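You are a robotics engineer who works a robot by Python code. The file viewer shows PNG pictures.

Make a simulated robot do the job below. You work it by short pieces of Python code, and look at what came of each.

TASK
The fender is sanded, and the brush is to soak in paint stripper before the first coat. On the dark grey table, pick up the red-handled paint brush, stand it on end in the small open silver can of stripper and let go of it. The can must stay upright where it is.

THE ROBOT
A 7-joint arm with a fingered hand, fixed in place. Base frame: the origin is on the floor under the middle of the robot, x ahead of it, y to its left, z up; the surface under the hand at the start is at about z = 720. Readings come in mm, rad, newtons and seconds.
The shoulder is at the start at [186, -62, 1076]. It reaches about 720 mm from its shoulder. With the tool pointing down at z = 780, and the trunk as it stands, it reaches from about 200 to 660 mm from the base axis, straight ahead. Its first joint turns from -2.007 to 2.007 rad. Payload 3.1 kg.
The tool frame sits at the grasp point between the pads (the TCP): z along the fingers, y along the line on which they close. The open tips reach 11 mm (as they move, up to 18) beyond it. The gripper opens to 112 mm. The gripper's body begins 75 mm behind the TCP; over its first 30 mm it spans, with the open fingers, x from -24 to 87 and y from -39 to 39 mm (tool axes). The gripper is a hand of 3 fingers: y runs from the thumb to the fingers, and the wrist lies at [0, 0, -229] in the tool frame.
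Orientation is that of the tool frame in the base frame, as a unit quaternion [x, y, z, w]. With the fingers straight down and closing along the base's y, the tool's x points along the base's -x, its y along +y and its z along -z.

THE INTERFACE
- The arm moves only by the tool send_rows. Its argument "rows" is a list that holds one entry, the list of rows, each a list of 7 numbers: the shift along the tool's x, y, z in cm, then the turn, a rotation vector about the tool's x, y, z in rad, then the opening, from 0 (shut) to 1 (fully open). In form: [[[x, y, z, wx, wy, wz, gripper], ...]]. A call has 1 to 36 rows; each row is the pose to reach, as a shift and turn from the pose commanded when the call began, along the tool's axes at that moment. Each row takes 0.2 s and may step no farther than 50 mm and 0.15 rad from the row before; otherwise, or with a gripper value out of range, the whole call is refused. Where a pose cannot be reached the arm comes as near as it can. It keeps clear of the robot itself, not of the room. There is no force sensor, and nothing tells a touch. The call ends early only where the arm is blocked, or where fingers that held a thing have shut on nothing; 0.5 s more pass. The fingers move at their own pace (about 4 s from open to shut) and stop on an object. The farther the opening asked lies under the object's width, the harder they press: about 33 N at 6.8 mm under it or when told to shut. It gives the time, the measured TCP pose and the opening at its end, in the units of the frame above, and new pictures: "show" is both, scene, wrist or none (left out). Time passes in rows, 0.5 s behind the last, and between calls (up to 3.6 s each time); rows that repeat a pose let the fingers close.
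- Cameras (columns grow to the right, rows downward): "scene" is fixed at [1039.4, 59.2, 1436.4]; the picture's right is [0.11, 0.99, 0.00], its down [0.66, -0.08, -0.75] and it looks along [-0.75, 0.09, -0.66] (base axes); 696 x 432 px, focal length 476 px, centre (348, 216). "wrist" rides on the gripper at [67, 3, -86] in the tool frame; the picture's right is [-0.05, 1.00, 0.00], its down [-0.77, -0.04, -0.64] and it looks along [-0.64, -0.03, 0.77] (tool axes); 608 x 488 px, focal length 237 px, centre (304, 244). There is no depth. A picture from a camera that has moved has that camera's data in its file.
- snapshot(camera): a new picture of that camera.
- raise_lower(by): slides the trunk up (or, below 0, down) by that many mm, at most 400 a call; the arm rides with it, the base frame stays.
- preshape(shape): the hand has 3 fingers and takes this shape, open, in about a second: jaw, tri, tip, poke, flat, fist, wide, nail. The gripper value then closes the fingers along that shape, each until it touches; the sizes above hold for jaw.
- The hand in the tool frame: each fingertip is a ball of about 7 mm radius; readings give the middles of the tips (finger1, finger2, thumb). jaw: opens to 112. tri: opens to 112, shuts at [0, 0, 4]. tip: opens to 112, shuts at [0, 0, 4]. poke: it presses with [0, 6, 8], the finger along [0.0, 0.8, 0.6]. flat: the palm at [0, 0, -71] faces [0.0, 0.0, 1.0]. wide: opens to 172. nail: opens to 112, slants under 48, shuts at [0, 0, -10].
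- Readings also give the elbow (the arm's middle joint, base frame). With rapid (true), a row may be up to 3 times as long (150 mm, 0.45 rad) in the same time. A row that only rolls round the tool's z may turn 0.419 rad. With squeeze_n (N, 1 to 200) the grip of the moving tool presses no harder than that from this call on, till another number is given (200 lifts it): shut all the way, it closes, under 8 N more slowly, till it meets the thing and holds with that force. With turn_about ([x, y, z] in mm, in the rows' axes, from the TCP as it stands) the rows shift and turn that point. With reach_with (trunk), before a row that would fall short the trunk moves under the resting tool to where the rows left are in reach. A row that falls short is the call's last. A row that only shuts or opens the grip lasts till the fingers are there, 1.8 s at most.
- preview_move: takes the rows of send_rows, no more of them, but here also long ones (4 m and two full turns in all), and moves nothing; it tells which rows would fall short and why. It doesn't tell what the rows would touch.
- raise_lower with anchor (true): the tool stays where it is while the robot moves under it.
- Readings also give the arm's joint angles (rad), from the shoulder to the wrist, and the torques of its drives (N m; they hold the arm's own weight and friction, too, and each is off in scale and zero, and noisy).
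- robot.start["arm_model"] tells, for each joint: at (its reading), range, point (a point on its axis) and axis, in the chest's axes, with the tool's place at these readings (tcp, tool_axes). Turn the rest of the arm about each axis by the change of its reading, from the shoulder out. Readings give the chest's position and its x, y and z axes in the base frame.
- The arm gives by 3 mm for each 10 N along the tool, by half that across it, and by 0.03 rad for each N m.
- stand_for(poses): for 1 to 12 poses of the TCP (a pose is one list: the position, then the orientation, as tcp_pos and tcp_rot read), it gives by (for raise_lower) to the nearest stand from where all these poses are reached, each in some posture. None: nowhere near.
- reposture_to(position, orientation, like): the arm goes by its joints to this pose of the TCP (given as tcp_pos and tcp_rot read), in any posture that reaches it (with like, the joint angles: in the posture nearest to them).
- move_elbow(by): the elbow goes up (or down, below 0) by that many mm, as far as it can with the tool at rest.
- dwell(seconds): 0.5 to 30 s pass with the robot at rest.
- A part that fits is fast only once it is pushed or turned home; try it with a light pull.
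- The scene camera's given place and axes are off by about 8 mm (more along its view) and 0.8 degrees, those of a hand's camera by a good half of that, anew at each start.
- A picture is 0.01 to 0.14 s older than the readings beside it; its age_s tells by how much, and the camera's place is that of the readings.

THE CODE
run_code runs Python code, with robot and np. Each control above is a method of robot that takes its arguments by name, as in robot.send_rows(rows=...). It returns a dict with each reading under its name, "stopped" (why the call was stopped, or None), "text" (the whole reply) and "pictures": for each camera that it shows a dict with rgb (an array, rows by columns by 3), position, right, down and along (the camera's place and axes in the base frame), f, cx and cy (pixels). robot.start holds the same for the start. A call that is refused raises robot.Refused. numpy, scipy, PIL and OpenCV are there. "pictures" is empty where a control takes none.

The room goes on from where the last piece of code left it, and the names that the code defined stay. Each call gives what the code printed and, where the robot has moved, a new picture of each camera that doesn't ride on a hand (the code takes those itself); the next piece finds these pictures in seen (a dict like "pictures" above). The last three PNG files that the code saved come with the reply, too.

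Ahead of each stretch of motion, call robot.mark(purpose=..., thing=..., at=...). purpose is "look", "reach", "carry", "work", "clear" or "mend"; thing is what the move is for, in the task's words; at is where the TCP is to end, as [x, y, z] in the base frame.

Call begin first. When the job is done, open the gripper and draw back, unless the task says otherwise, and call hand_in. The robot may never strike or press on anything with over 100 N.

Request:
begin()

```text
The code runs in /workdir/runs/start0.
t: 0.0
tcp_pos: [505.2, -30.3, 1027.0]
tcp_rot: [0.0, 1.0, 0.0, -0.002]
grip_width: 111.9
shape: jaw
fingertips: [[10.6, 62.3, 5.4], [-9.9, 61.3, 4.7], [0.2, -62.8, 4.2]]
joint angles: [0.459, -0.559, 0.279, 1.688, 0.0, 1.175, -1.47]
joint torques: [-0.23, 0.72, -4.48, -1.96, 0.01, -0.13, -0.04]
elbow: [280.4, -52.3, 1313.5]
trunk travel left (down, up): [-673.0, 317.0]
chest position: [1.1, 1.0, 1095.2]
chest axes: [[1.0, 0.0002, -0.0015], [-0.0002, 1.0, -0.0006], [0.0015, 0.0006, 1.0]]
at 0 s; pictures: scene
```

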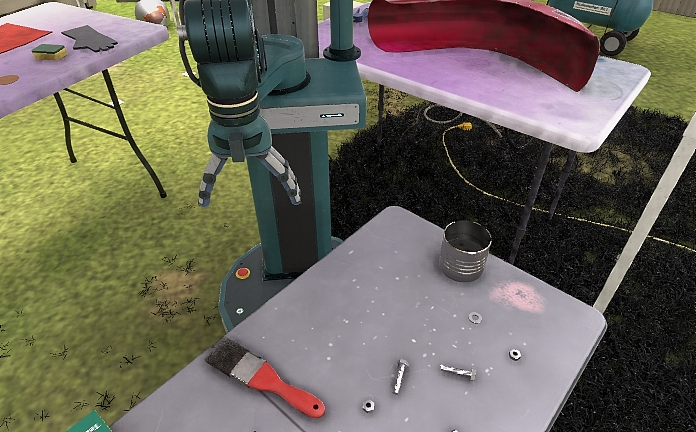

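```python
from PIL import Image
import pprint
print({k:v for k,v in robot.start.items() if k not in('pictures','text')})
s=robot.snapshot(camera='scene'); w=robot.snapshot(camera='wrist')
S0=s['pictures']['scene']; W0=w['pictures']['wrist']
for P in (S0,W0): print({k:v for k,v in P.items() if k!='rgb'})
Image.fromarray(W0['rgb']).resize((1216,976),Image.LANCZOS).save('w0.png')
Image.fromarray(S0['rgb']).crop((190,320,350,432)).resize((1280,896),Image.BICUBIC).save('s_brush.png')
Image.fromarray(S0['rgb']).crop((420,205,520,295)).resize((1000,900),Image.BICUBIC).save('s_can.png')
```

```text
{'stopped': None, 't': 0.0, 'tcp_pos': [505.2, -30.3, 1027.0], 'tcp_rot': [0.0, 1.0, 0.0, -0.002], 'grip_width': 111.9, 'shape': 'jaw', 'fingertips': [[10.6, 62.3, 5.4], [-9.9, 61.3, 4.7], [0.2, -62.8, 4.2]], 'joint angles': [0.459, -0.559, 0.279, 1.688, 0.0, 1.175, -1.47], 'joint torques': [-0.23, 0.72, -4.48, -1.96, 0.01, -0.13, -0.04], 'elbow': [280.4, -52.3, 1313.5], 'trunk travel left (down, up)': [-673.0, 317.0], 'chest position': [1.1, 1.0, 1095.2], 'chest axes': [[1.0, 0.0002, -0.0015], [-0.0002, 1.0, -0.0006], [0.0015, 0.0006, 1.0]], 'arm_model': {'at': [0.45832, -0.55885, 0.28013, 1.68738, -0.00017, 1.17373, -1.47027], 'range': [[-1.95477, 1.95477], [-2.35619, 2.35619], [-0.31416, 2.70526], [0.03491, 2.56563], [-2.86234, 2.86234], [-2.00713, 2.00713], [-3.00197, 3.00197]], 'point': [[58.5, -0.6, -99.8], [183.9, -62.5, -19.6], [183.9, -62.5, 0.4], [280.3, -52.9, 217.6], [359.8, -44.9, 220.5], [501.7, -30.5, 161.0], [501.8, -30.5, 91.0]], 'axis': [[0.0015, 0.0006, -1.0], [0.0015, 0.0006, -1.0], [-0.1005, 0.9949, 0.0004], [-0.1005, 0.9949, 0.0004], [0.9183, 0.0929, -0.3849], [-0.1005, 0.9949, 0.0003], [0.0019, 0.0005, -1.0]], 'slides': [False, False, False, False, False, False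, False], 'tcp': [502.1, -30.4, -67.7], 'tool_axes': [[-1.0, -0.0002, -0.0019], [-0.0002, 1.0, 0.0005], [0.0019, 0.0005, -1.0]]}}
{'position': array([1039.4,   59.2, 1436.4]), 'right': array([0.1141, 0.9935, 0.    ]), 'down': array([ 0.6565, -0.0754, -0.7506]), 'along': array([-0.7457,  0.0856, -0.6608]), 'f': 475.5, 'cx': 348.0, 'cy': 216.0, 'age_s': 0.119}
{'position': array([ 438.5,  -26.9, 1111.8]), 'right': array([ 0.0461,  0.9989, -0.0013]), 'down': array([ 0.772 , -0.0348,  0.6346]), 'along': array([ 0.6339, -0.0303, -0.7728]), 'f': 237.3, 'cx': 304.0, 'cy': 244.0, 'age_s': 0.132}
at 0 s; pictures: w0.png, s_brush.png, s_can.png
```

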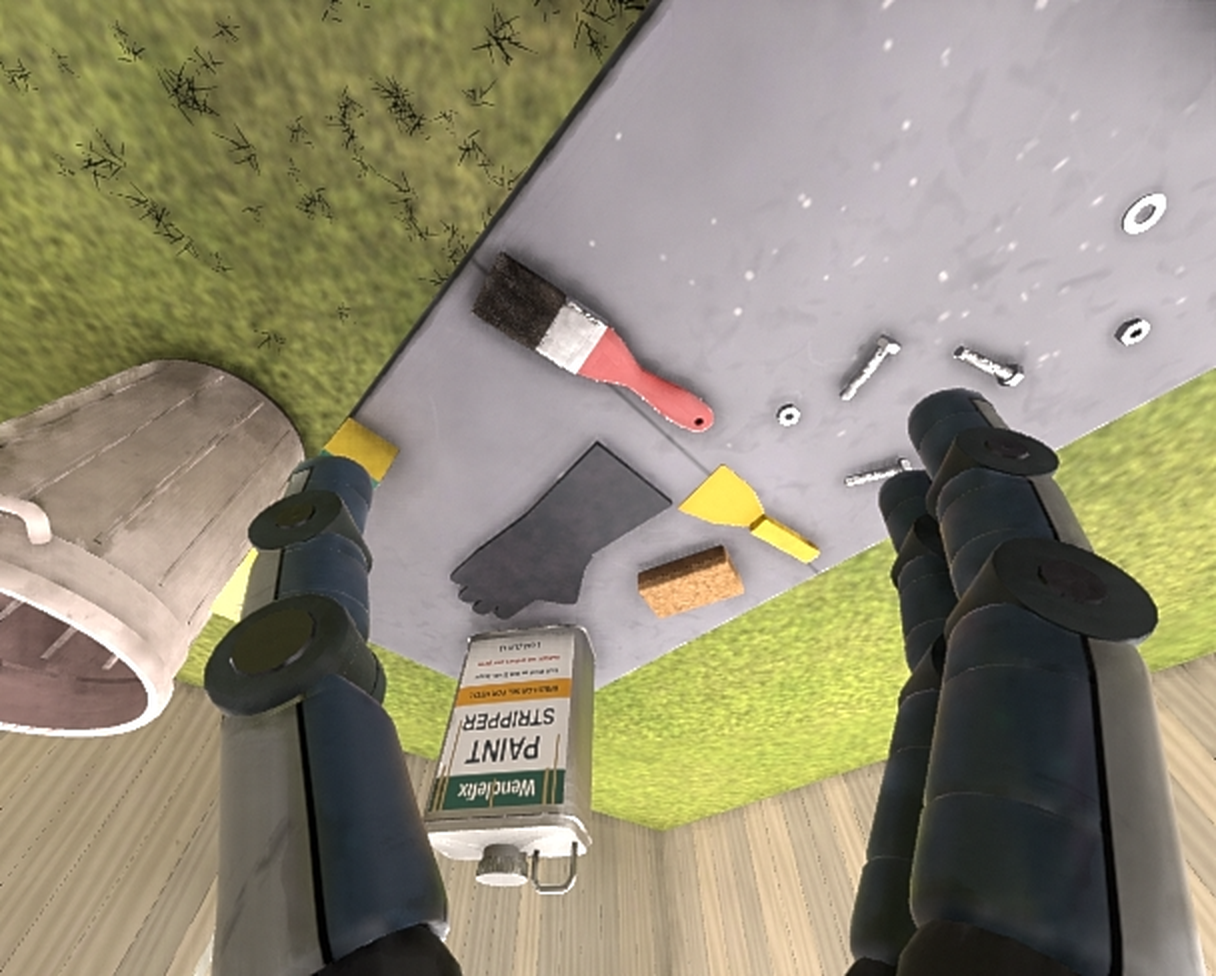

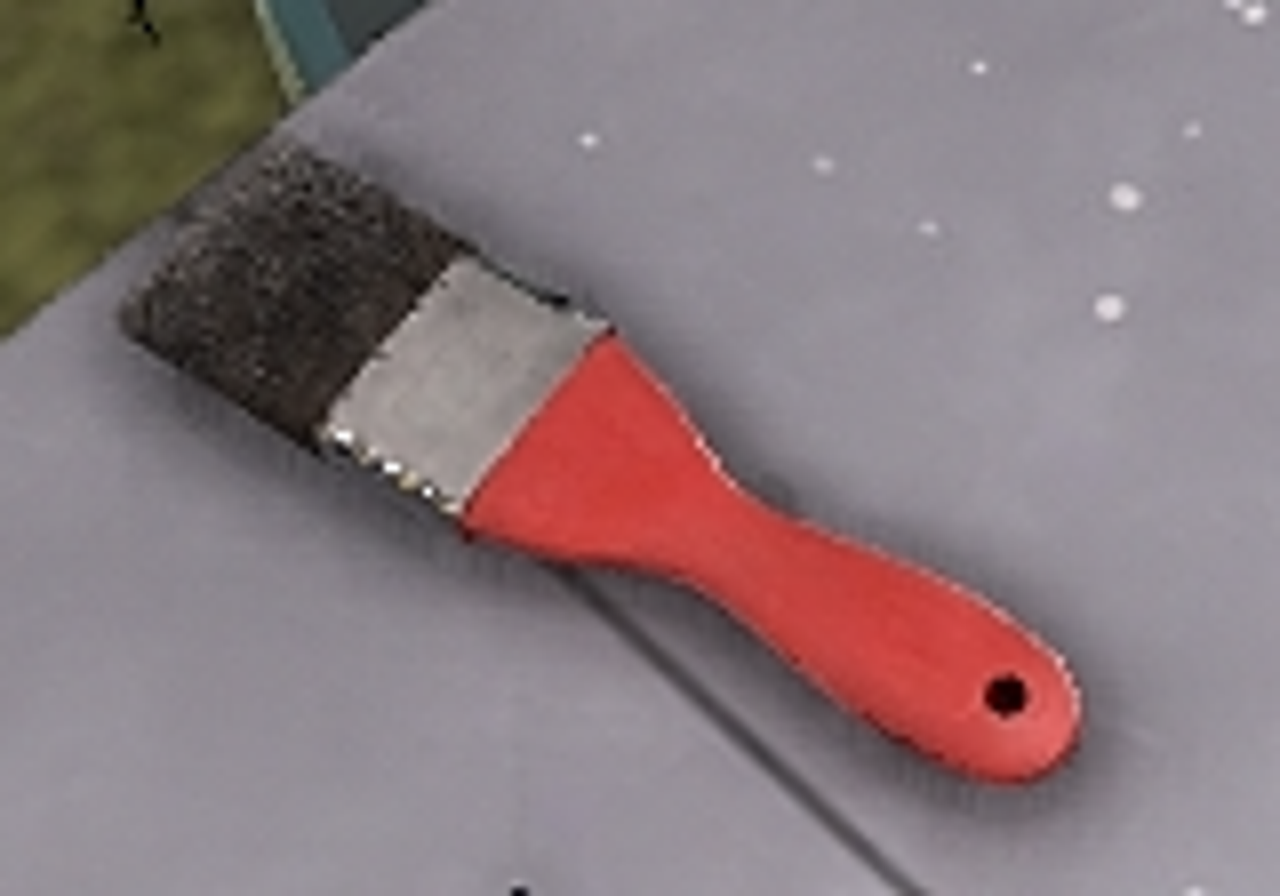

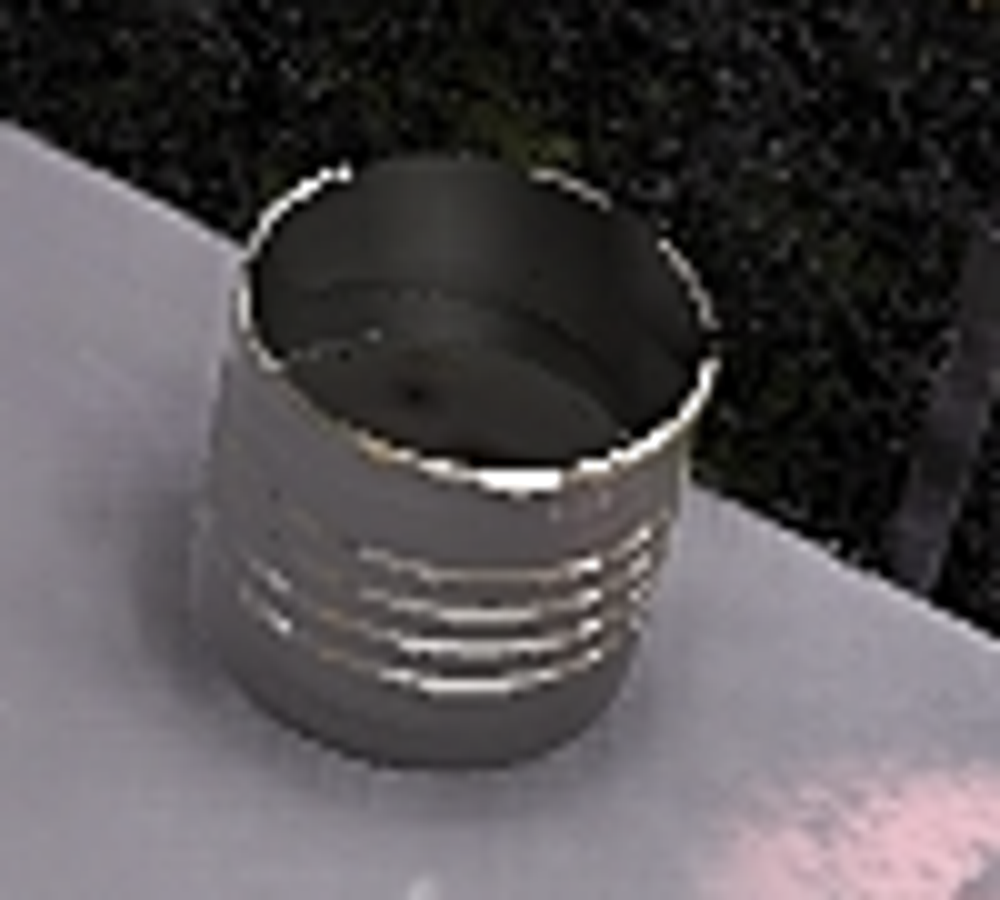

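```python
from scipy.spatial.transform import Rotation as Rot, Slerp
from scipy.optimize import least_squares
np.set_printoptions(precision=3,suppress=True,linewidth=150)
def ray(P,u,v):
    d=np.array(P['along'])+np.array(P['right'])*(u-P['cx'])/P['f']+np.array(P['down'])*(v-P['cy'])/P['f']
    return np.array(P['position']),d/np.linalg.norm(d)
def onz(P,u,v,z):
    o,d=ray(P,u,v); return o+d*(z-o[2])/d[2]
def proj(P,X):
    d=np.asarray(X)-np.array(P['position']); z=d@np.array(P['along'])
    return np.stack([P['cx']+P['f']*(d@np.array(P['right']))/z,P['cy']+P['f']*(d@np.array(P['down']))/z],-1)
def tri(obs):
    A=np.zeros((3,3));b=np.zeros(3);rs=[]
    for P,u,v in obs:
        o,d=ray(P,u,v);M=np.eye(3)-np.outer(d,d);A+=M;b+=M@o;rs.append((o,M))
    X=np.linalg.solve(A,b); return X,[round(float(np.linalg.norm(M@(X-o))),1) for o,M in rs]
sb=lambda x,y:(190+x/8,320+y/8)
pairs={'hole':(sb(1005,695),(699/2,421/2)),'fer1':(sb(612,330),(611/2,327/2)),'fer2':(sb(462,520),(577/2,373/2)),
'fer3':(sb(470,255),(568/2,298/2)),'fer4':(sb(322,430),(537/2,348/2)),
'washer':((475.5,318),(1144/2,214/2)),'nut1':((516,354.5),(1133/2,331/2)),'nut2':((369,406.5),(789/2,414/2)),
'spotA':(sb(1125,197),(750/2,275/2)),'spotB':(sb(1109,307),(738/2,312/2)),'spotC':(sb(588,140),(592/2,243/2))}
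for k,(a,b) in pairs.items():
    print(k,*tri([(S0,*a),(W0,*b)]),onz(S0,*a,720),onz(W0,*b,720))
Image.fromarray(W0['rgb']).crop((220,110,380,230)).resize((1280,960),Image.BICUBIC).save('w_brush.png')
Image.fromarray(S0['rgb']).resize((1392,864),Image.BICUBIC).save('s0.png')
```

```text
hole [677.526  48.837 725.223] [1.3, 1.3] [674.585  50.033 720.   ] [680.926  48.56  720.   ]
fer1 [585.549 -29.566 720.807] [2.2, 2.2] [584.878 -27.498 720.   ] [586.127 -31.73  720.   ]
fer2 [625.462 -60.377 720.67 ] [3.3, 3.3] [625.099 -57.159 720.   ] [626.189 -63.74  720.   ]
fer3 [561.4   -62.029 717.485] [3.5, 3.5] [563.113 -58.101 720.   ] [560.974 -65.272 720.   ]
fer4 [601.045 -91.471 719.94 ] [4.6, 4.6] [601.475 -86.817 720.   ] [601.487 -96.079 720.   ]
washer [525.384 362.222 707.564] [5.6, 5.6] [538.783 351.947 720.   ] [521.029 357.096 720.   ]
nut1 [613.009 404.919 714.104] [5.3, 5.3] [620.55  396.985 720.   ] [609.491 405.516 720.   ]
nut2 [680.503 134.481 714.515] [0.8, 0.8] [683.517 133.163 720.   ] [677.068 133.047 720.   ]
spotA [554.47   83.167 704.112] [0.6, 0.6] [564.795  83.168 720.   ] [550.049  78.341 720.   ]
spotB [583.171  76.956 706.399] [0.9, 0.9] [591.397  77.436 720.   ] [578.454  72.641 720.   ]
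spotC [524.94  -39.823 702.882] [4.2, 4.2] [536.734 -33.412 720.   ] [521.756 -43.283 720.   ]
at 0 s; pictures: w_brush.png, s0.png
```

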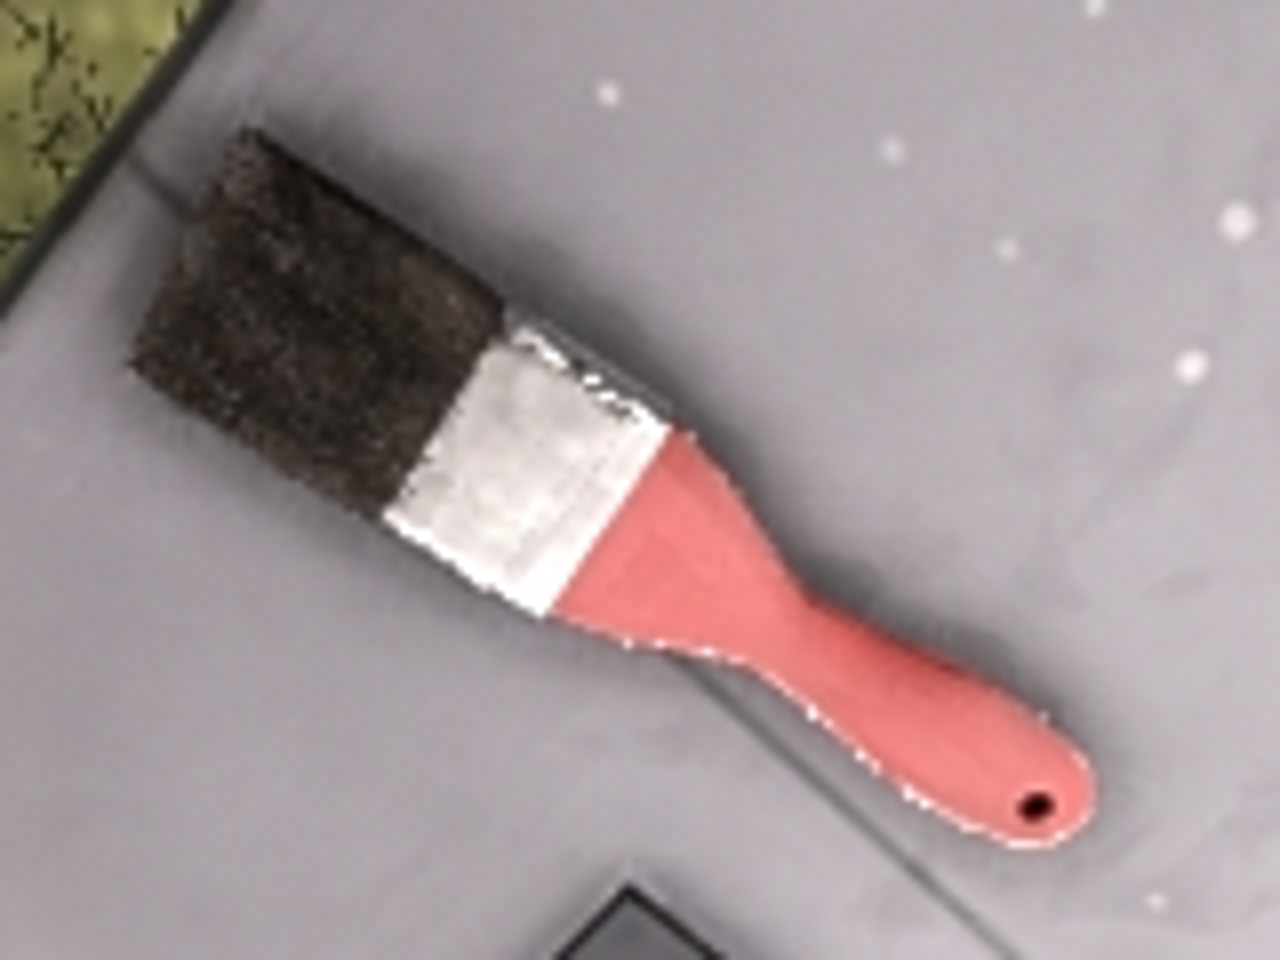

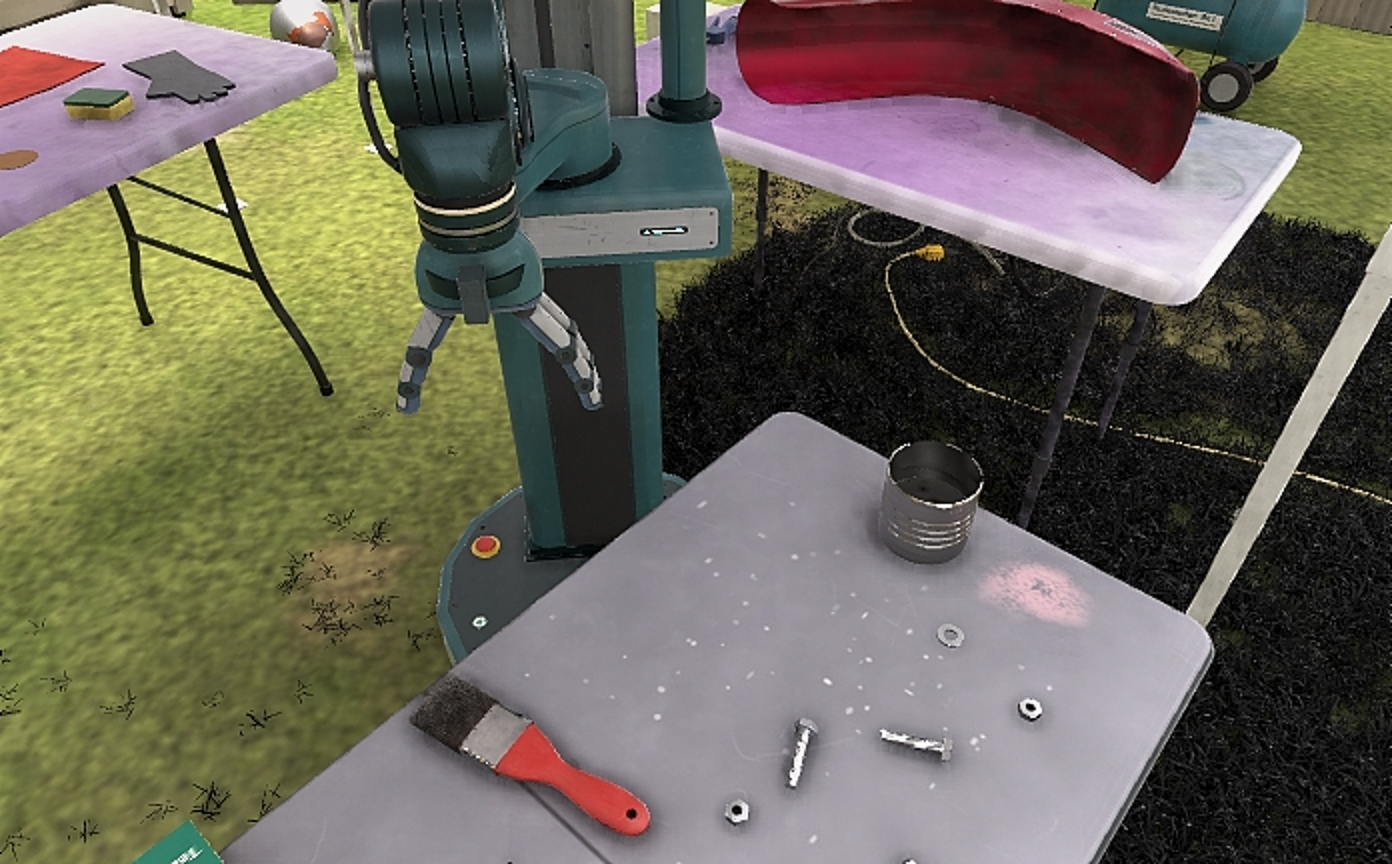

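```python
import cv2
from scipy import ndimage as ndi
def ortho(P,z,x0=300,x1=800,y0=-200,y1=500,res=0.5):
    xs=np.arange(x0,x1,res); ys=np.arange(y0,y1,res)
    X,Y=np.meshgrid(xs,ys,indexing='ij')
    uv=proj(P,np.stack([X,Y,np.full_like(X,z)],-1)).astype(np.float32)-0.5
    return cv2.remap(P['rgb'],uv[...,0],uv[...,1],cv2.INTER_CUBIC)
def spots(P,thr=10):
    g=P['rgb'].astype(float).mean(2); bg=ndi.median_filter(g,11); d=g-bg
    sm=ndi.gaussian_filter(d,0.8)
    mx=(sm==ndi.maximum_filter(sm,7))&(sm>thr)
    out=[]
    for v,u in zip(*np.nonzero(mx)):
        if u<7 or v<7 or u>g.shape[1]-8 or v>g.shape[0]-8: continue
        pa=P['rgb'][v-6:v+7,u-6:u+7].astype(float)
        ring=np.concatenate([pa[0],pa[-1],pa[:,0],pa[:,-1]])
        m=np.median(ring,0)
        if np.percentile(np.abs(ring-m),90)>9 or m.max()-m.min()>22 or m.mean()<90: continue
        w=np.clip(d[v-3:v+4,u-3:u+4]-0.25*d[v,u],0,None); yy,xx=np.mgrid[-3:4,-3:4]
        out.append((u+0.5+(w*xx).sum()/w.sum(),v+0.5+(w*yy).sum()/w.sum(),sm[v,u]))
    return np.array(out)
a=spots(S0,7); b=spots(W0,7)
A=np.array([onz(S0,u,v,706) for u,v,_ in a]); B=np.array([onz(W0,u,v,706) for u,v,_ in b])
M0=[]
for i in range(len(A)):
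    d=np.linalg.norm(B-A[i],axis=1); j=d.argmin()
    if d[j]<14 and np.linalg.norm(A-B[j],axis=1).argmin()==i: M0.append((a[i,:2],b[j,:2])); print(a[i],b[j],A[i,:2],(B[j]-A[i])[:2])
def Tof(r): return np.array(r['tcp_pos']),Rot.from_quat(r['tcp_rot']).as_matrix()
p,R=Tof(robot.start)
tips=[p+R@np.array(t) for t in robot.start['fingertips']]
def crop(P,box,k,pts=(),name='c.png'):
    im=np.array(Image.fromarray(P['rgb']).crop(box).resize(((box[2]-box[0])*k,(box[3]-box[1])*k),Image.BICUBIC))
    for u,v in pts: cv2.circle(im,(int((u-box[0])*k),int((v-box[1])*k)),3,(0,255,255),-1)
    Image.fromarray(im).save(name)
crop(S0,(180,120,320,220),9,[proj(S0,t) for t in tips],'tips.png')
print([proj(W0,t)*2 for t in tips])
```

```text
[358.069 287.202  26.2  ] [444.051  22.404  46.011] [430.12  149.271] [-9.383 -0.405]
[376.638 288.341  21.083] [472.892  26.924  27.161] [437.216 185.456] [-10.551   1.137]
[426.433 297.389  23.186] [537.019  58.142  26.065] [470.729 278.123] [-8.438  7.15 ]
[443.43  300.215  10.104] [557.094  66.701  10.968] [481.27 309.16] [-8.225  8.872]
[372.853 301.683  27.874] [453.118  62.631  45.647] [469.215 172.919] [-7.235  1.365]
[417.369 305.231  16.629] [510.007  78.153  16.516] [487.395 256.356] [-4.104  3.799]
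[432.388 307.721  40.441] [530.739  81.911  34.487] [496.471 283.486] [-7.35   8.174]
[276.01  308.668  17.685] [309.326  68.173  40.523] [464.703 -12.755] [-5.661 -8.3  ]
[368.019 311.052  17.862] [438.264  83.033  18.905] [490.223 160.408] [-5.78   0.925]
[383.391 314.299  35.759] [456.635  90.865  39.944] [500.987 188.062] [-5.771  2.715]
[454.803 315.841  38.982] [548.752 100.403  37.416] [519.781 320.621] [-6.198 10.231]
[427.19  319.5    10.449] [499.355 114.659  15.313] [522.028 267.148] [ 7.46  -0.141]
[346.169 321.33   46.826] [402.983 101.112  50.04 ] [508.897 116.666] [-4.274 -0.515]
[361.361 322.5    18.808] [421.74  104.331  17.106] [514.714 144.343] [-4.607  0.636]
[312.418 328.5    24.84 ] [356.958 110.634  24.041] [517.627  53.465] [-3.584 -4.15 ]
[463.027 328.438  38.501] [541.839 123.186  28.591] [548.98  327.653] [-4.308 11.079]
[434.411 329.91   44.476] [506.013 123.07   32.332] [546.135 274.757] [-4.187  8.174]
[339.159 336.344  15.541] [387.423 125.734  16.729] [540.028 100.447] [-2.695 -1.379]
[386.132 336.5    12.425] [443.127 129.696  11.746] [550.031 184.648] [-2.841  3.568]
[263.669 337.5    26.686] [296.085 121.745  30.632] [526.945 -34.92 ] [-1.863 -8.839]
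[375.217 337.579  23.694] [429.427 130.565  21.282] [550.042 164.717] [-2.546  2.199]
[292.963 340.6    18.367] [331.541 128.699  21.492] [539.502  17.334] [-1.871 -5.752]
[413.767 340.725  68.08 ] [471.728 138.068  51.688] [564.45  232.274] [-2.384  6.216]
[364.044 343.827  23.396] [413.077 138.869  26.268] [560.672 142.904] [-1.699  1.155]
[330.705 344.684  49.023] [374.685 137.808  43.235] [555.657  83.768] [-1.171 -2.107]
[454.482 346.204  36.527] [512.101 148.371  29.626] [583.806 301.535] [-2.159 10.381]
[306.074 348.5    16.489] [346.01  141.226  16.658] [558.468  39.881] [-0.804 -4.196]
[433.569 354.023  42.968] [482.504 157.225  30.127] [595.009 260.779] [-0.668  8.38 ]
[424.639 355.382  47.786] [472.111 158.175  31.742] [595.871 244.637] [-0.693  7.537]
[328.698 358.468  50.59 ] [368.972 155.832  44.828] [582.838  77.904] [ 0.33  -1.789]
[406.591 419.667  42.716] [420.841 216.685  20.72 ] [704.464 189.862] [6.205 6.415]
[array([890.352, 414.72 ]), array([859.58 , 489.162]), array([343.456, 476.022])]
at 0 s; pictures: tips.png
```

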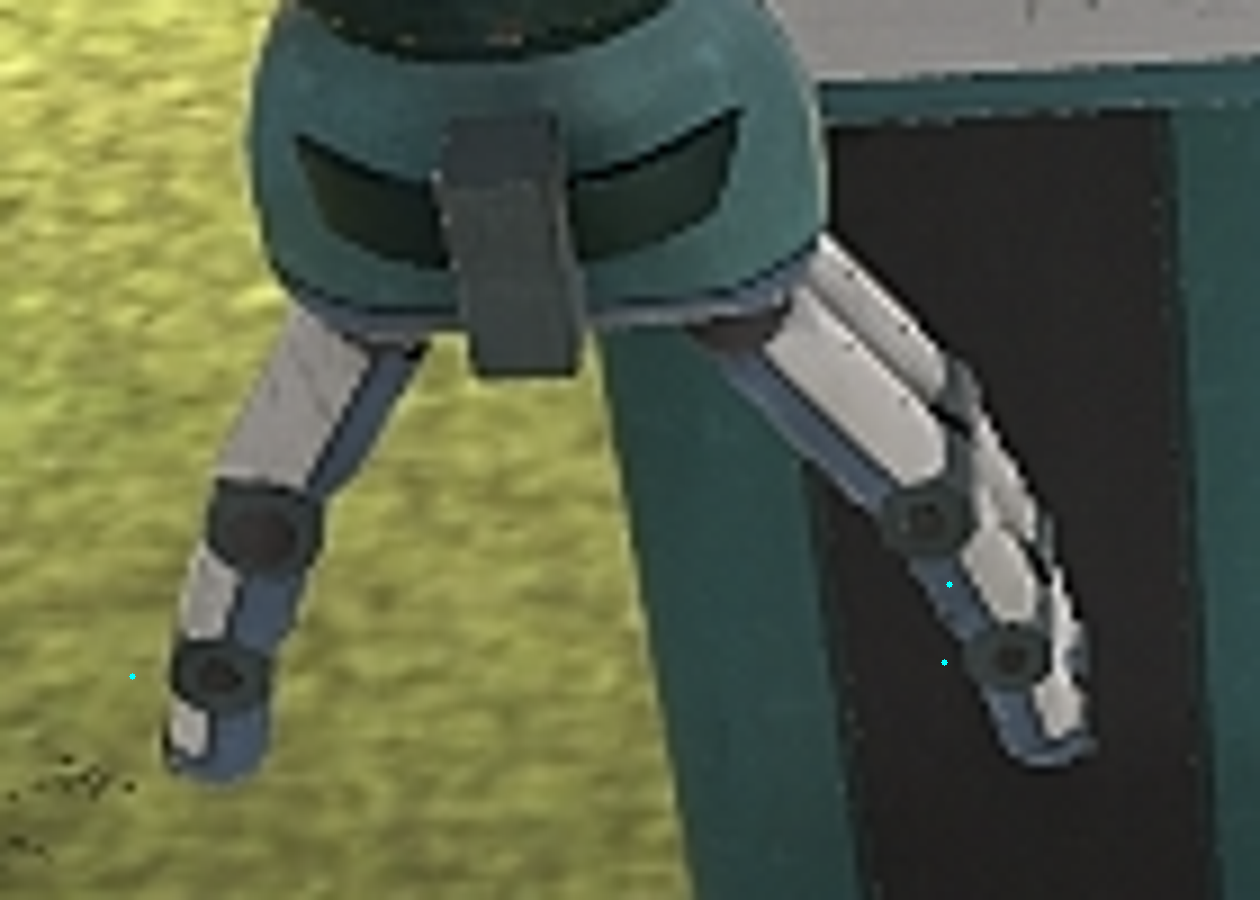

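```python
def cropg(P,box,k,pts=(),name='c.png',gam=0.55):
    Q=dict(P);Q['rgb']=(255*(P['rgb']/255.)**gam).astype(np.uint8);crop(Q,box,k,pts,name)
cropg(W0,(420,180,540,300),8,[proj(W0,t) for t in tips],'wf.png')
cropg(W0,(110,205,220,315),8,[proj(W0,t) for t in tips],'wt.png')
am=robot.start['arm_model']
def fk(q,chest):
    Rm=np.eye(3);t=np.zeros(3);pts=[]
    for i in range(7):
        ax=np.array(am['axis'][i]);ax=ax/np.linalg.norm(ax);pt=np.array(am['point'][i])
        pts.append(Rm@pt+t+chest)
        Ri=Rot.from_rotvec(ax*(q[i]-am['at'][i])).as_matrix()
        t=t+Rm@(pt-Ri@pt);Rm=Rm@Ri
    return Rm@np.array(am['tcp'])+t+chest,Rm@np.array(am['tool_axes']).T,np.array(pts)
print(fk(robot.start['joint angles'],np.array(robot.start['chest position'])))
```

```text
(array([ 502.783,  -29.657, 1027.722]), array([[-1.   ,  0.001,  0.001],
       [ 0.001,  1.   ,  0.001],
       [-0.001,  0.001, -1.   ]]), array([[  59.6  ,    0.4  ,  995.4  ],
       [ 184.958,  -61.585, 1075.6  ],
       [ 184.958,  -61.585, 1095.6  ],
       [ 281.119,  -52.061, 1312.909],
       [ 360.622,  -44.104, 1315.85 ],
       [ 502.559,  -29.776, 1256.423],
       [ 502.605,  -29.77 , 1186.423]]))
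at 0 s; pictures: wf.png, wt.png
```

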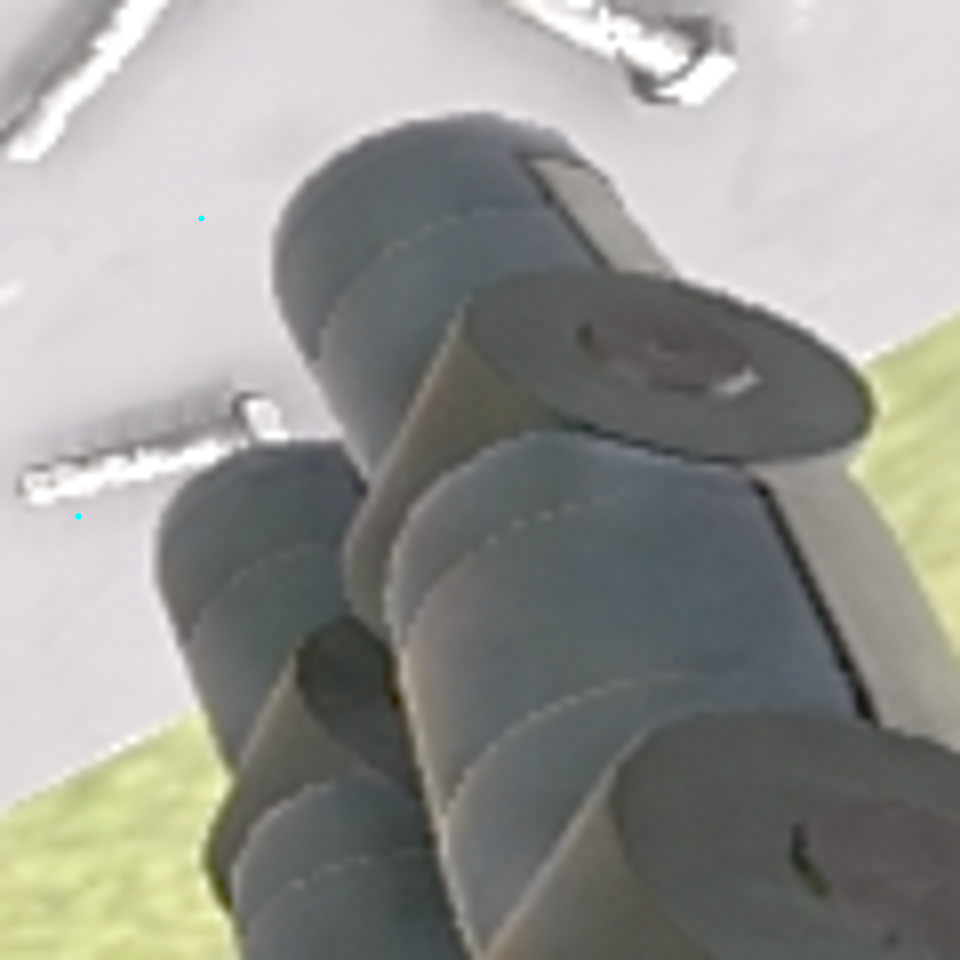

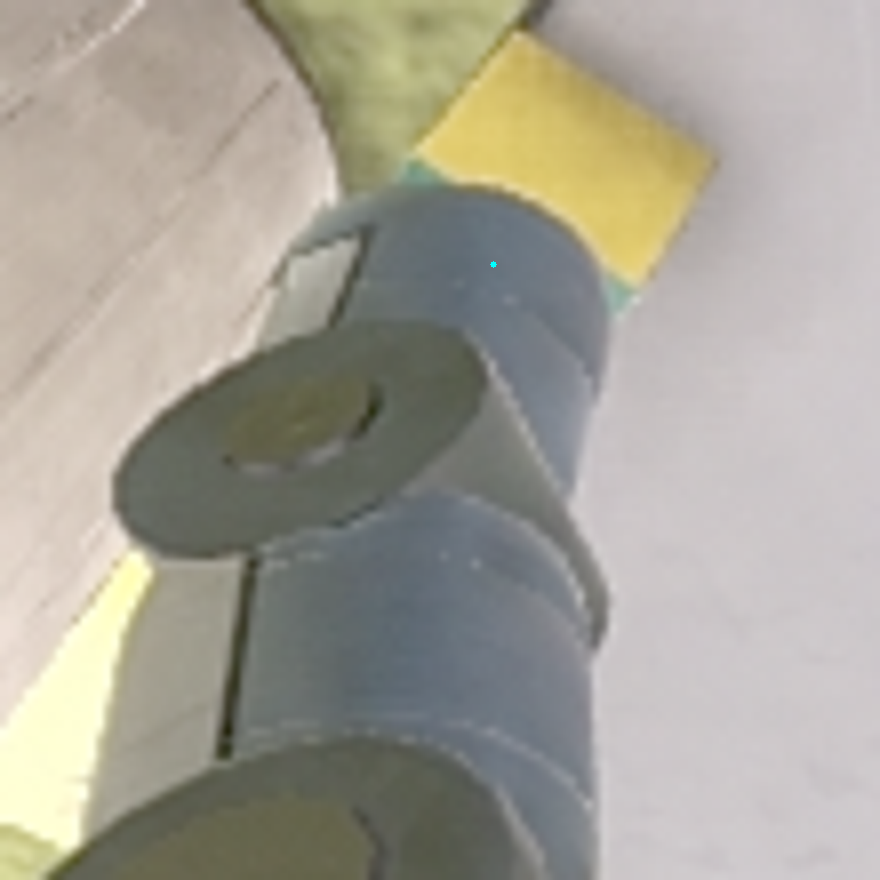

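```python
def corr(P,c):
    Rc=np.stack([P['right'],P['down'],P['along']],1)
    U,_,Vt=np.linalg.svd(Rc);Rc=U@Vt
    Rn=Rc@Rot.from_rotvec(c[3:6]).as_matrix()
    Q=dict(P);Q['position']=np.array(P['position'])+Rc@c[:3];Q['right'],Q['down'],Q['along']=Rn.T
    return Q
M0=[m for m in M0 if abs(m[0][0]-427.19)>0.1]
tipsN=np.array([[10,63,4],[-10,63,4],[0,-64,3.]])
p0,R0=Tof(robot.start); tw=p0+tipsN@R0.T
def res(x):
    S=corr(S0,x[:6]);W=corr(W0,x[6:12]);z=x[12];r=[]
    for a,b in M0: r+=list((proj(W,onz(S,*a,z))-b)/0.4)
    r+=list((proj(S,tw[2])-[204.2,201.9])/1.2)+list((proj(S,tw[1])-[296.1,200.2])/1.2)
    r+=list((proj(W,tw)-np.array([[475,211.9],[457.3,251],[165.6,245]])).ravel()/3)
    r+=list(x[:6]/[8,8,14,.014,.014,.014])+list(x[6:12]/[4.5,4.5,8,.008,.008,.008])+[(z-720)/15]
    return np.array(r)
f=least_squares(res,np.r_[np.zeros(12),710],loss='soft_l1',x_scale=[1,1,1,.002,.002,.002]*2+[1])
print(f.x,'\n',np.sqrt(np.diag(np.linalg.inv(f.jac.T@f.jac))),'\n',f.fun)
cS,cW,zt=f.x[:6],f.x[6:12],f.x[12]
S=corr(S0,cS);W=corr(W0,cW)
wb=lambda x,y:(220+x/8,110+y/8)
bp={'hole':(sb(1005,695),wb(1036,806)),'fer1':(sb(610,330),wb(674,430)),'fer2':(sb(463,515),wb(546,616)),'fer3':(sb(470,255),wb(505,335)),'fer4':(sb(325,425),wb(382,514))}
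for k,(a,b) in bp.items(): print(k,*tri([(S,*a),(W,*b)]))
```

```text
[ -5.194  -6.067   0.186   0.006  -0.013  -0.003  -4.015  -1.743   9.811   0.005  -0.005   0.    720.56 ] 
 [4.53  2.653 7.853 0.003 0.006 0.005 0.95  0.853 1.1   0.005 0.005 0.005 4.382] 
 [-0.144 -0.198 -0.054  2.923 -0.051 -0.079  0.125  0.075  0.225 -0.467  7.282 -7.115 -0.947  0.736 -0.469 -0.076  0.466 -0.634  0.059  0.068 -0.139
  0.305 -0.639 -0.422 -0.056  0.275 -0.084  0.483  0.158 -0.147 -0.096  0.33   0.083  0.314 -0.286  0.061  0.173  0.032  0.226 -0.103 -0.005  0.362
  0.049 -0.131  0.285 -0.085  0.326 -0.409 -0.203  0.178 -0.064  0.035  0.03  -0.414 -0.155 -0.049 -0.002 -0.117 -0.219  0.131 -0.12  -0.368 -0.101
  0.006 -0.04   0.045 -0.252 -0.105  0.173 -0.089 -0.649 -0.758  0.013  0.429 -0.901 -0.22  -0.892 -0.387  1.226  0.564 -0.591  0.001  0.037]
hole [669.311  37.594 734.78 ] [0.1, 0.1]
fer1 [580.53  -40.04  734.424] [0.7, 0.7]
fer2 [619.137 -68.722 733.29 ] [0.6, 0.6]
fer3 [560.198 -70.56  735.898] [0.1, 0.1]
fer4 [595.459 -99.137 732.73 ] [0.3, 0.3]
at 0 s; pictures: none, as the robot has not moved
```

```python
sc=lambda x,y:(420+x/10,205+y/10)
rim=[sc(*q) for q in [(342,174),(300,196),(262,232),(243,300),(268,362),(375,447),(440,467),(520,479),(595,467),(660,436),(708,372),(708,315),(668,248),(600,199),(545,175),(440,156)]]
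def canfit(S,zt):
    def r(x):
        o=[np.linalg.norm(onz(S,*q,x[2])[:2]-x[:2])-x[3] for q in rim]
        o+=[np.linalg.norm(onz(S,*sc(*q),zt)[:2]-x[:2])-(x[3]-0.5) for q in [(240,695),(300,738),(370,762),(440,770),(520,760),(580,730),(615,690)]]
        return o
    g=least_squares(r,[400,350,800,45]);return g.x,g.fun
print(canfit(S,zt))
fm=(np.array([580.53,-40.04])+[619.14,-68.72]+np.array([560.2,-70.56])+[595.46,-99.14])/4
hole=np.array([669.3,37.6]); u=(hole-fm)/np.linalg.norm(hole-fm); print(fm,u,np.degrees(np.arctan2(u[1],u[0])))
def bview(P,z,o,u,k=5):
    ss=np.arange(-90,170,1/k);ts=np.arange(-40,40,1/k);T,Ss=np.meshgrid(ts,ss,indexing='ij')
    X=np.stack([o[0]+Ss*u[0]+T*u[1],o[1]+Ss*u[1]-T*u[0],np.full_like(T,z)],-1)
    uv=proj(P,X).astype(np.float32)-0.5
    im=cv2.remap(P['rgb'],uv[...,0],uv[...,1],cv2.INTER_CUBIC)
    for s in range(-80,170,20): cv2.line(im,((s+90)*k,0),((s+90)*k,80*k),(0,255,255),1);cv2.putText(im,str(s),((s+90)*k+2,14),0,0.5,(255,255,0))
    for t in (-20,-10,0,10,20): cv2.line(im,(0,(t+40)*k),(260*k,(t+40)*k),(0,255,255),1)
    return im
Image.fromarray(np.vstack([bview(S,728,fm,u),bview(W,728,fm,u)])).save('bv.png')
Image.fromarray(ortho(W,720,400,1050,-400,450,0.8)).save('or.png')
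```

```text
(array([391.208, 350.055, 804.611,  44.713]), array([-0.344, -0.71 , -0.595, -0.214, -0.284,  0.277, -0.039,  0.779,  0.126, -0.155,  0.04 ,  0.237,  0.381,  0.111,  0.336,  0.734,  0.86 ,
        0.795, -0.01 , -0.547, -0.603, -0.653, -0.524]))
[588.832 -69.615] [0.6 0.8] 53.110868770438856
at 0 s; pictures: bv.png, or.png
```

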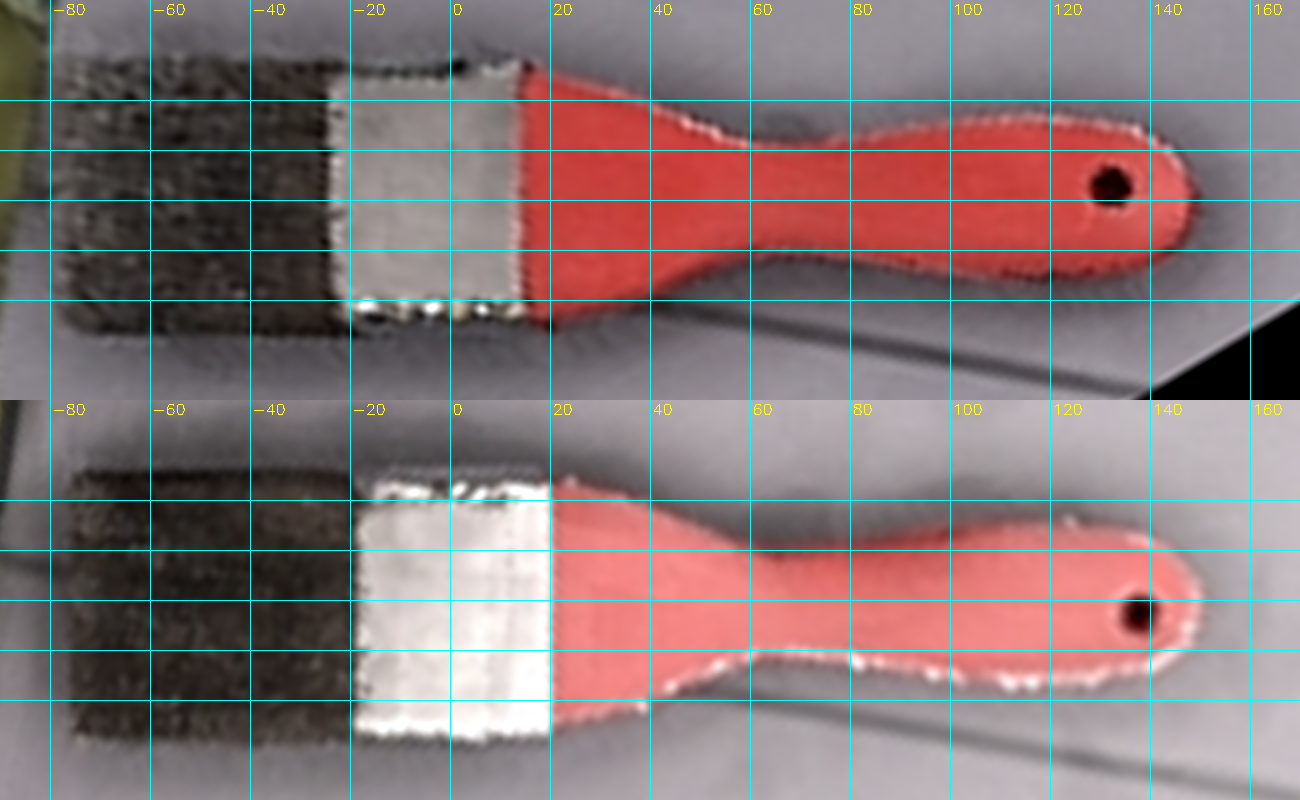

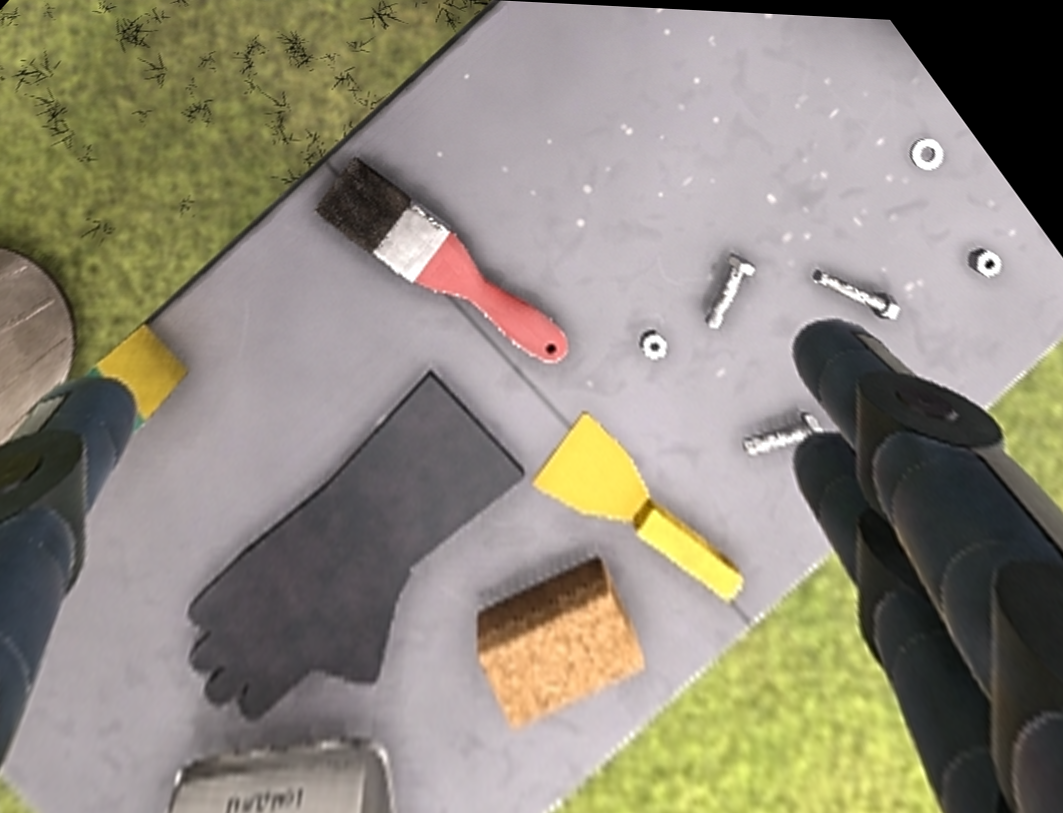

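```python
def Rxz(x,z):
    x=np.array(x,float);z=np.array(z,float);z/=np.linalg.norm(z);x-=z*(x@z);x/=np.linalg.norm(x);return np.stack([x,np.cross(z,x),z],1)
def rel(pc,Rc,p,R,g): return list(Rc.T@(np.array(p)-pc)/10)+list(Rot.from_matrix(Rc.T@R).as_rotvec())+[float(g)]
def pose(p,R): return [float(v) for v in list(p)+list(Rot.from_matrix(R).as_quat())]
Rg=Rxz([*u,0],[0,0,-1]); pg=np.r_[fm+68*u,737]
def Rplace(h,t):
    h,t=np.radians([h,t]);d=np.array([np.cos(h),np.sin(h),0]);return Rxz([0,0,1],d*np.cos(t)-np.array([0,0,np.sin(t)]))
can=np.array([391.2,350.])
print(robot.stand_for(poses=[pose(pg,Rg)])['text'])
for h in (53,70,85,100):
    Rp=Rplace(h,13)
    ps=[(pg+[0,0,100],Rg),(pg,Rg),(pg+[-20,0,120],Rg),(np.r_[can,985],Rp),(np.r_[can,865]+40*Rp[:,2],Rp),(np.r_[can,885]-60*Rp[:,2],Rp)]
    print(h,robot.stand_for(poses=[pose(*q) for q in ps])['text'])
    print(robot.preview_move(rows=[[rel(p0,R0,p,R,0.5) for p,R in ps]])['text'])
```

```text
by: -100.0
53 by: 0.0
every row is in reach
fingertips at the last pose, as now bent (base frame): [[409.0, 272.0, 907.0], [407.0, 269.0, 887.0], [307.0, 345.0, 897.0]]
70 by: 0.0
every row is in reach
fingertips at the last pose, as now bent (base frame): [[431.0, 281.0, 907.0], [430.0, 277.0, 887.0], [313.0, 321.0, 897.0]]
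85 by: 0.0
every row is in reach
fingertips at the last pose, as now bent (base frame): [[448.0, 294.0, 907.0], [448.0, 289.0, 887.0], [323.0, 302.0, 897.0]]
100 by: 0.0
every row is in reach
fingertips at the last pose, as now bent (base frame): [[461.0, 311.0, 907.0], [461.0, 306.0, 888.0], [338.0, 286.0, 897.0]]
at 0 s; pictures: scene
```

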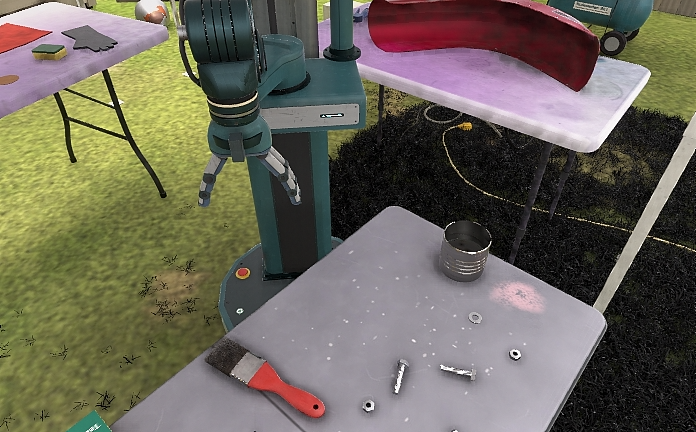

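```python
rng=np.array(am['range'])
def ik(p,R,q0,chest):
    def r(q):
        a,b,_=fk(q,chest);return np.r_[a-p,300*Rot.from_matrix(b@R.T).as_rotvec(),3*(q-q0)]
    g=least_squares(r,np.clip(q0,rng[:,0]+1e-3,rng[:,1]-1e-3),bounds=(rng[:,0],rng[:,1]));return g.x,np.linalg.norm(g.fun[:6])
def follow(ps,q,chest,n=8):
    for (pa,Ra),(pb,Rb) in zip(ps[:-1],ps[1:]):
        sl=Slerp([0,1],Rot.from_matrix([Ra,Rb]));e=0
        for t in np.linspace(0,1,n+1)[1:]:
            q,ee=ik(pa+(pb-pa)*t,sl(t).as_matrix(),q,chest);e=max(e,ee)
        pts=fk(q,chest)[2];print('  ',q,round(e,1),'elb',pts[3].round(),'wr',pts[5].round())
ch=np.array(robot.start['chest position']);q0=np.array(robot.start['joint angles'])
for dz in (0,-80):
  for h in (53,75):
    Rp=Rplace(h,13);print(dz,h)
    follow([(p0+[0,0,dz],R0),(pg+[0,0,100],Rg),(pg,Rg),(pg+[-20,0,120],Rg),(np.r_[can,985],Rp),(np.r_[can,865]+40*Rp[:,2],Rp),(np.r_[can,885]-60*Rp[:,2],Rp)],q0,ch+[0,0,dz])
for dz in (0,-8,-16): print(robot.preview_move(rows=[[rel(p0,R0,p,R,0.5) for p,R in [(pg+[0,0,100],Rg),(pg+[4,0,dz],Rg)]]])['text'])
```

```text
0 53
   [ 0.099 -0.095  1.116  1.072 -0.001  0.956  0.64 ] 0.0 elb [ 425.  -14. 1169.] wr [ 630.  -15. 1066.]
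   [ 0.082 -0.072  1.454  0.837 -0.001  0.852  0.635] 0.0 elb [ 437.  -13. 1090.] wr [630. -15. 966.]
   [ 0.115 -0.116  0.97   1.278 -0.001  0.896  0.645] 0.0 elb [ 411.  -15. 1202.] wr [ 610.  -15. 1086.]
   [ 1.478 -2.356  0.929  1.596  2.862  0.718 -1.371] 49.3 elb [ 206.   22. 1210.] wr [ 307.  144. 1044.]
   [ 1.459 -2.356  1.601  0.81   2.862  0.611 -1.347] 50.4 elb [ 221.   44. 1055.] wr [332. 182. 909.]
   [ 1.534 -2.356  1.128  1.787  2.862  1.118 -1.471] 55.2 elb [ 219.   27. 1166.] wr [276.  88. 953.]
0 75
   [ 0.099 -0.095  1.116  1.072 -0.001  0.956  0.64 ] 0.0 elb [ 425.  -14. 1169.] wr [ 630.  -15. 1066.]
   [ 0.082 -0.072  1.454  0.837 -0.001  0.852  0.635] 0.0 elb [ 437.  -13. 1090.] wr [630. -15. 966.]
   [ 0.115 -0.116  0.97   1.278 -0.001  0.896  0.645] 0.0 elb [ 411.  -15. 1202.] wr [ 610.  -15. 1086.]
   [ 0.54  -1.47   0.712  2.228  2.736  1.157 -1.488] 0.1 elb [ 286.   72. 1252.] wr [ 334.  135. 1036.]
   [ 0.401 -1.372  1.271  1.844  2.801  1.317 -1.56 ] 0.0 elb [ 321.  140. 1134.] wr [344. 172. 907.]
   [ 0.65  -1.485  1.071  2.232  2.679  1.486 -1.643] 0.0 elb [ 320.   81. 1180.] wr [318.  78. 950.]
-80 53
   [ 0.093 -0.087  0.941  1.051 -0.001  1.151  0.638] 0.0 elb [ 409.  -14. 1128.] wr [ 630.  -15. 1066.]
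   [ 0.094 -0.088  1.172  1.051 -0.001  0.92   0.638] 0.0 elb [ 429.  -14. 1077.] wr [630. -15. 966.]
   [ 0.106 -0.104  0.802  1.225 -0.001  1.116  0.642] 0.0 elb [ 391.  -15. 1156.] wr [ 610.  -15. 1086.]
   [-0.142 -0.711  0.096  2.566  2.862  0.82  -1.402] 59.9 elb [ 234.   62. 1247.] wr [ 323.  164. 1061.]
   [-1.409  1.093  0.896  2.375  2.545  1.449 -1.644] 60.3 elb [ 276.  202. 1137.] wr [281. 203. 907.]
   [-1.724  1.796  0.672  2.566  2.161  1.395 -1.652] 0.0 elb [ 210.  126. 1179.] wr [222. 125. 950.]
-80 75
   [ 0.093 -0.087  0.941  1.051 -0.001  1.151  0.638] 0.0 elb [ 409.  -14. 1128.] wr [ 630.  -15. 1066.]
   [ 0.094 -0.088  1.172  1.051 -0.001  0.92   0.638] 0.0 elb [ 429.  -14. 1077.] wr [630. -15. 966.]
   [ 0.106 -0.104  0.802  1.225 -0.001  1.116  0.642] 0.0 elb [ 391.  -15. 1156.] wr [ 610.  -15. 1086.]
   [ 0.046 -0.855  0.224  2.566  2.568  1.039 -1.376] 0.1 elb [ 257.   55. 1238.] wr [ 334.  135. 1036.]
   [-0.028 -0.834  0.899  2.319  2.701  1.411 -1.602] 0.0 elb [ 333.  160. 1136.] wr [344. 172. 907.]
   [ 0.391 -1.183  0.673  2.566  2.633  1.427 -1.618] 0.0 elb [ 310.   70. 1179.] wr [318.  78. 950.]
every row is in reach
fingertips at the last pose, as now bent (base frame): [[689.0, -44.0, 733.0], [677.0, -60.0, 733.0], [583.0, 23.0, 733.0]]
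every row is in reach
fingertips at the last pose, as now bent (base frame): [[689.0, -44.0, 725.0], [677.0, -60.0, 725.0], [583.0, 23.0, 725.0]]
every row is in reach
fingertips at the last pose, as now bent (base frame): [[689.0, -44.0, 717.0], [677.0, -60.0, 717.0], [583.0, 23.0, 717.0]]
at 0 s; pictures: scene
```

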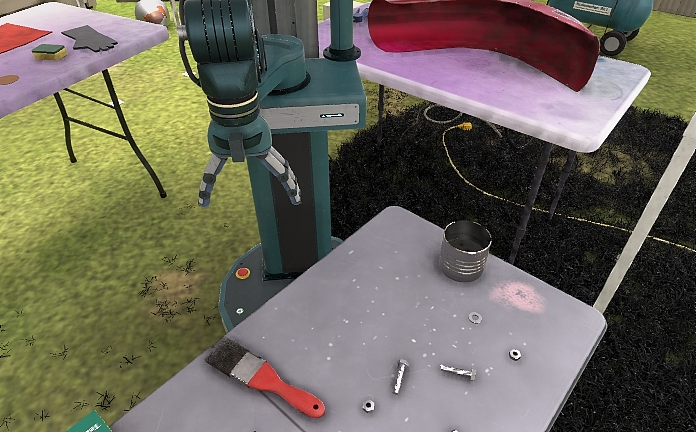

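```python
cmd={'p':p0.copy(),'R':R0.copy(),'g':1.0}
def ease(n,a=0.25):
    t=np.linspace(0,1,n+1)[1:];v=1/(1-a)
    return np.where(t<a,v*t*t/(2*a),np.where(t>1-a,1-v*(1-t)**2/(2*a),v*(t-a/2)))
def line(p,R,g,n):
    sl=Slerp([0,1],Rot.from_matrix([cmd['R'],R]))
    return [(cmd['p']+(np.array(p)-cmd['p'])*s,sl(min(s,1)).as_matrix(),cmd['g']+(g-cmd['g'])*s) for s in ease(n)]
def rows_of(path): return [[[float(v) for v in rel(cmd['p'],cmd['R'],p,R,g)] for p,R,g in path]]
def go(path,**k):
    r=robot.send_rows(rows=rows_of(path),show='both',**k)
    cmd.update(p=np.array(path[-1][0]),R=path[-1][1],g=path[-1][2])
    p,R=Tof(r);print(r['text']);print('err',p-cmd['p'],Rot.from_matrix(R@cmd['R'].T).as_rotvec());return r
pa=pg+[0,0,55]
robot.mark(purpose='reach',thing='red-handled paint brush',at=[float(v) for v in pg])
r1=go(line(pa,Rg,0.45,21))
W1=r1['pictures']['wrist'];S1=r1['pictures']['scene']
Image.fromarray(W1['rgb']).resize((1216,976),Image.BICUBIC).save('w1.png')
```

```text
t: 5.3
tcp_pos: [628.6, -14.1, 792.6]
tcp_rot: [0.894, 0.447, 0.0, 0.002]
grip_width: 50.4
shape: jaw
fingertips: [[9.9, 31.5, 4.2], [-10.2, 32.0, 4.3], [0.5, -32.9, 3.5]]
joint angles: [0.075, -0.065, 1.222, 1.056, -0.003, 0.86, 0.634]
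joint torques: [-0.42, 0.64, -7.24, -1.88, 0.0, -0.03, -0.03]
elbow: [431.2, -11.3, 1144.7]
joints allow a turn about the tool's z of: [2.443, -3.665]
trunk travel left (down, up): [-673.0, 317.0]
chest position: [2.7, 1.2, 1095.1]
chest axes: [[1.0, 0.0, -0.0023], [0.0, 1.0, -0.0009], [0.0023, 0.0009, 1.0]]
err [-1.051  1.129  0.6  ] [-0.004 -0.002  0.   ]
at 5 s; pictures: scene, w1.png
```

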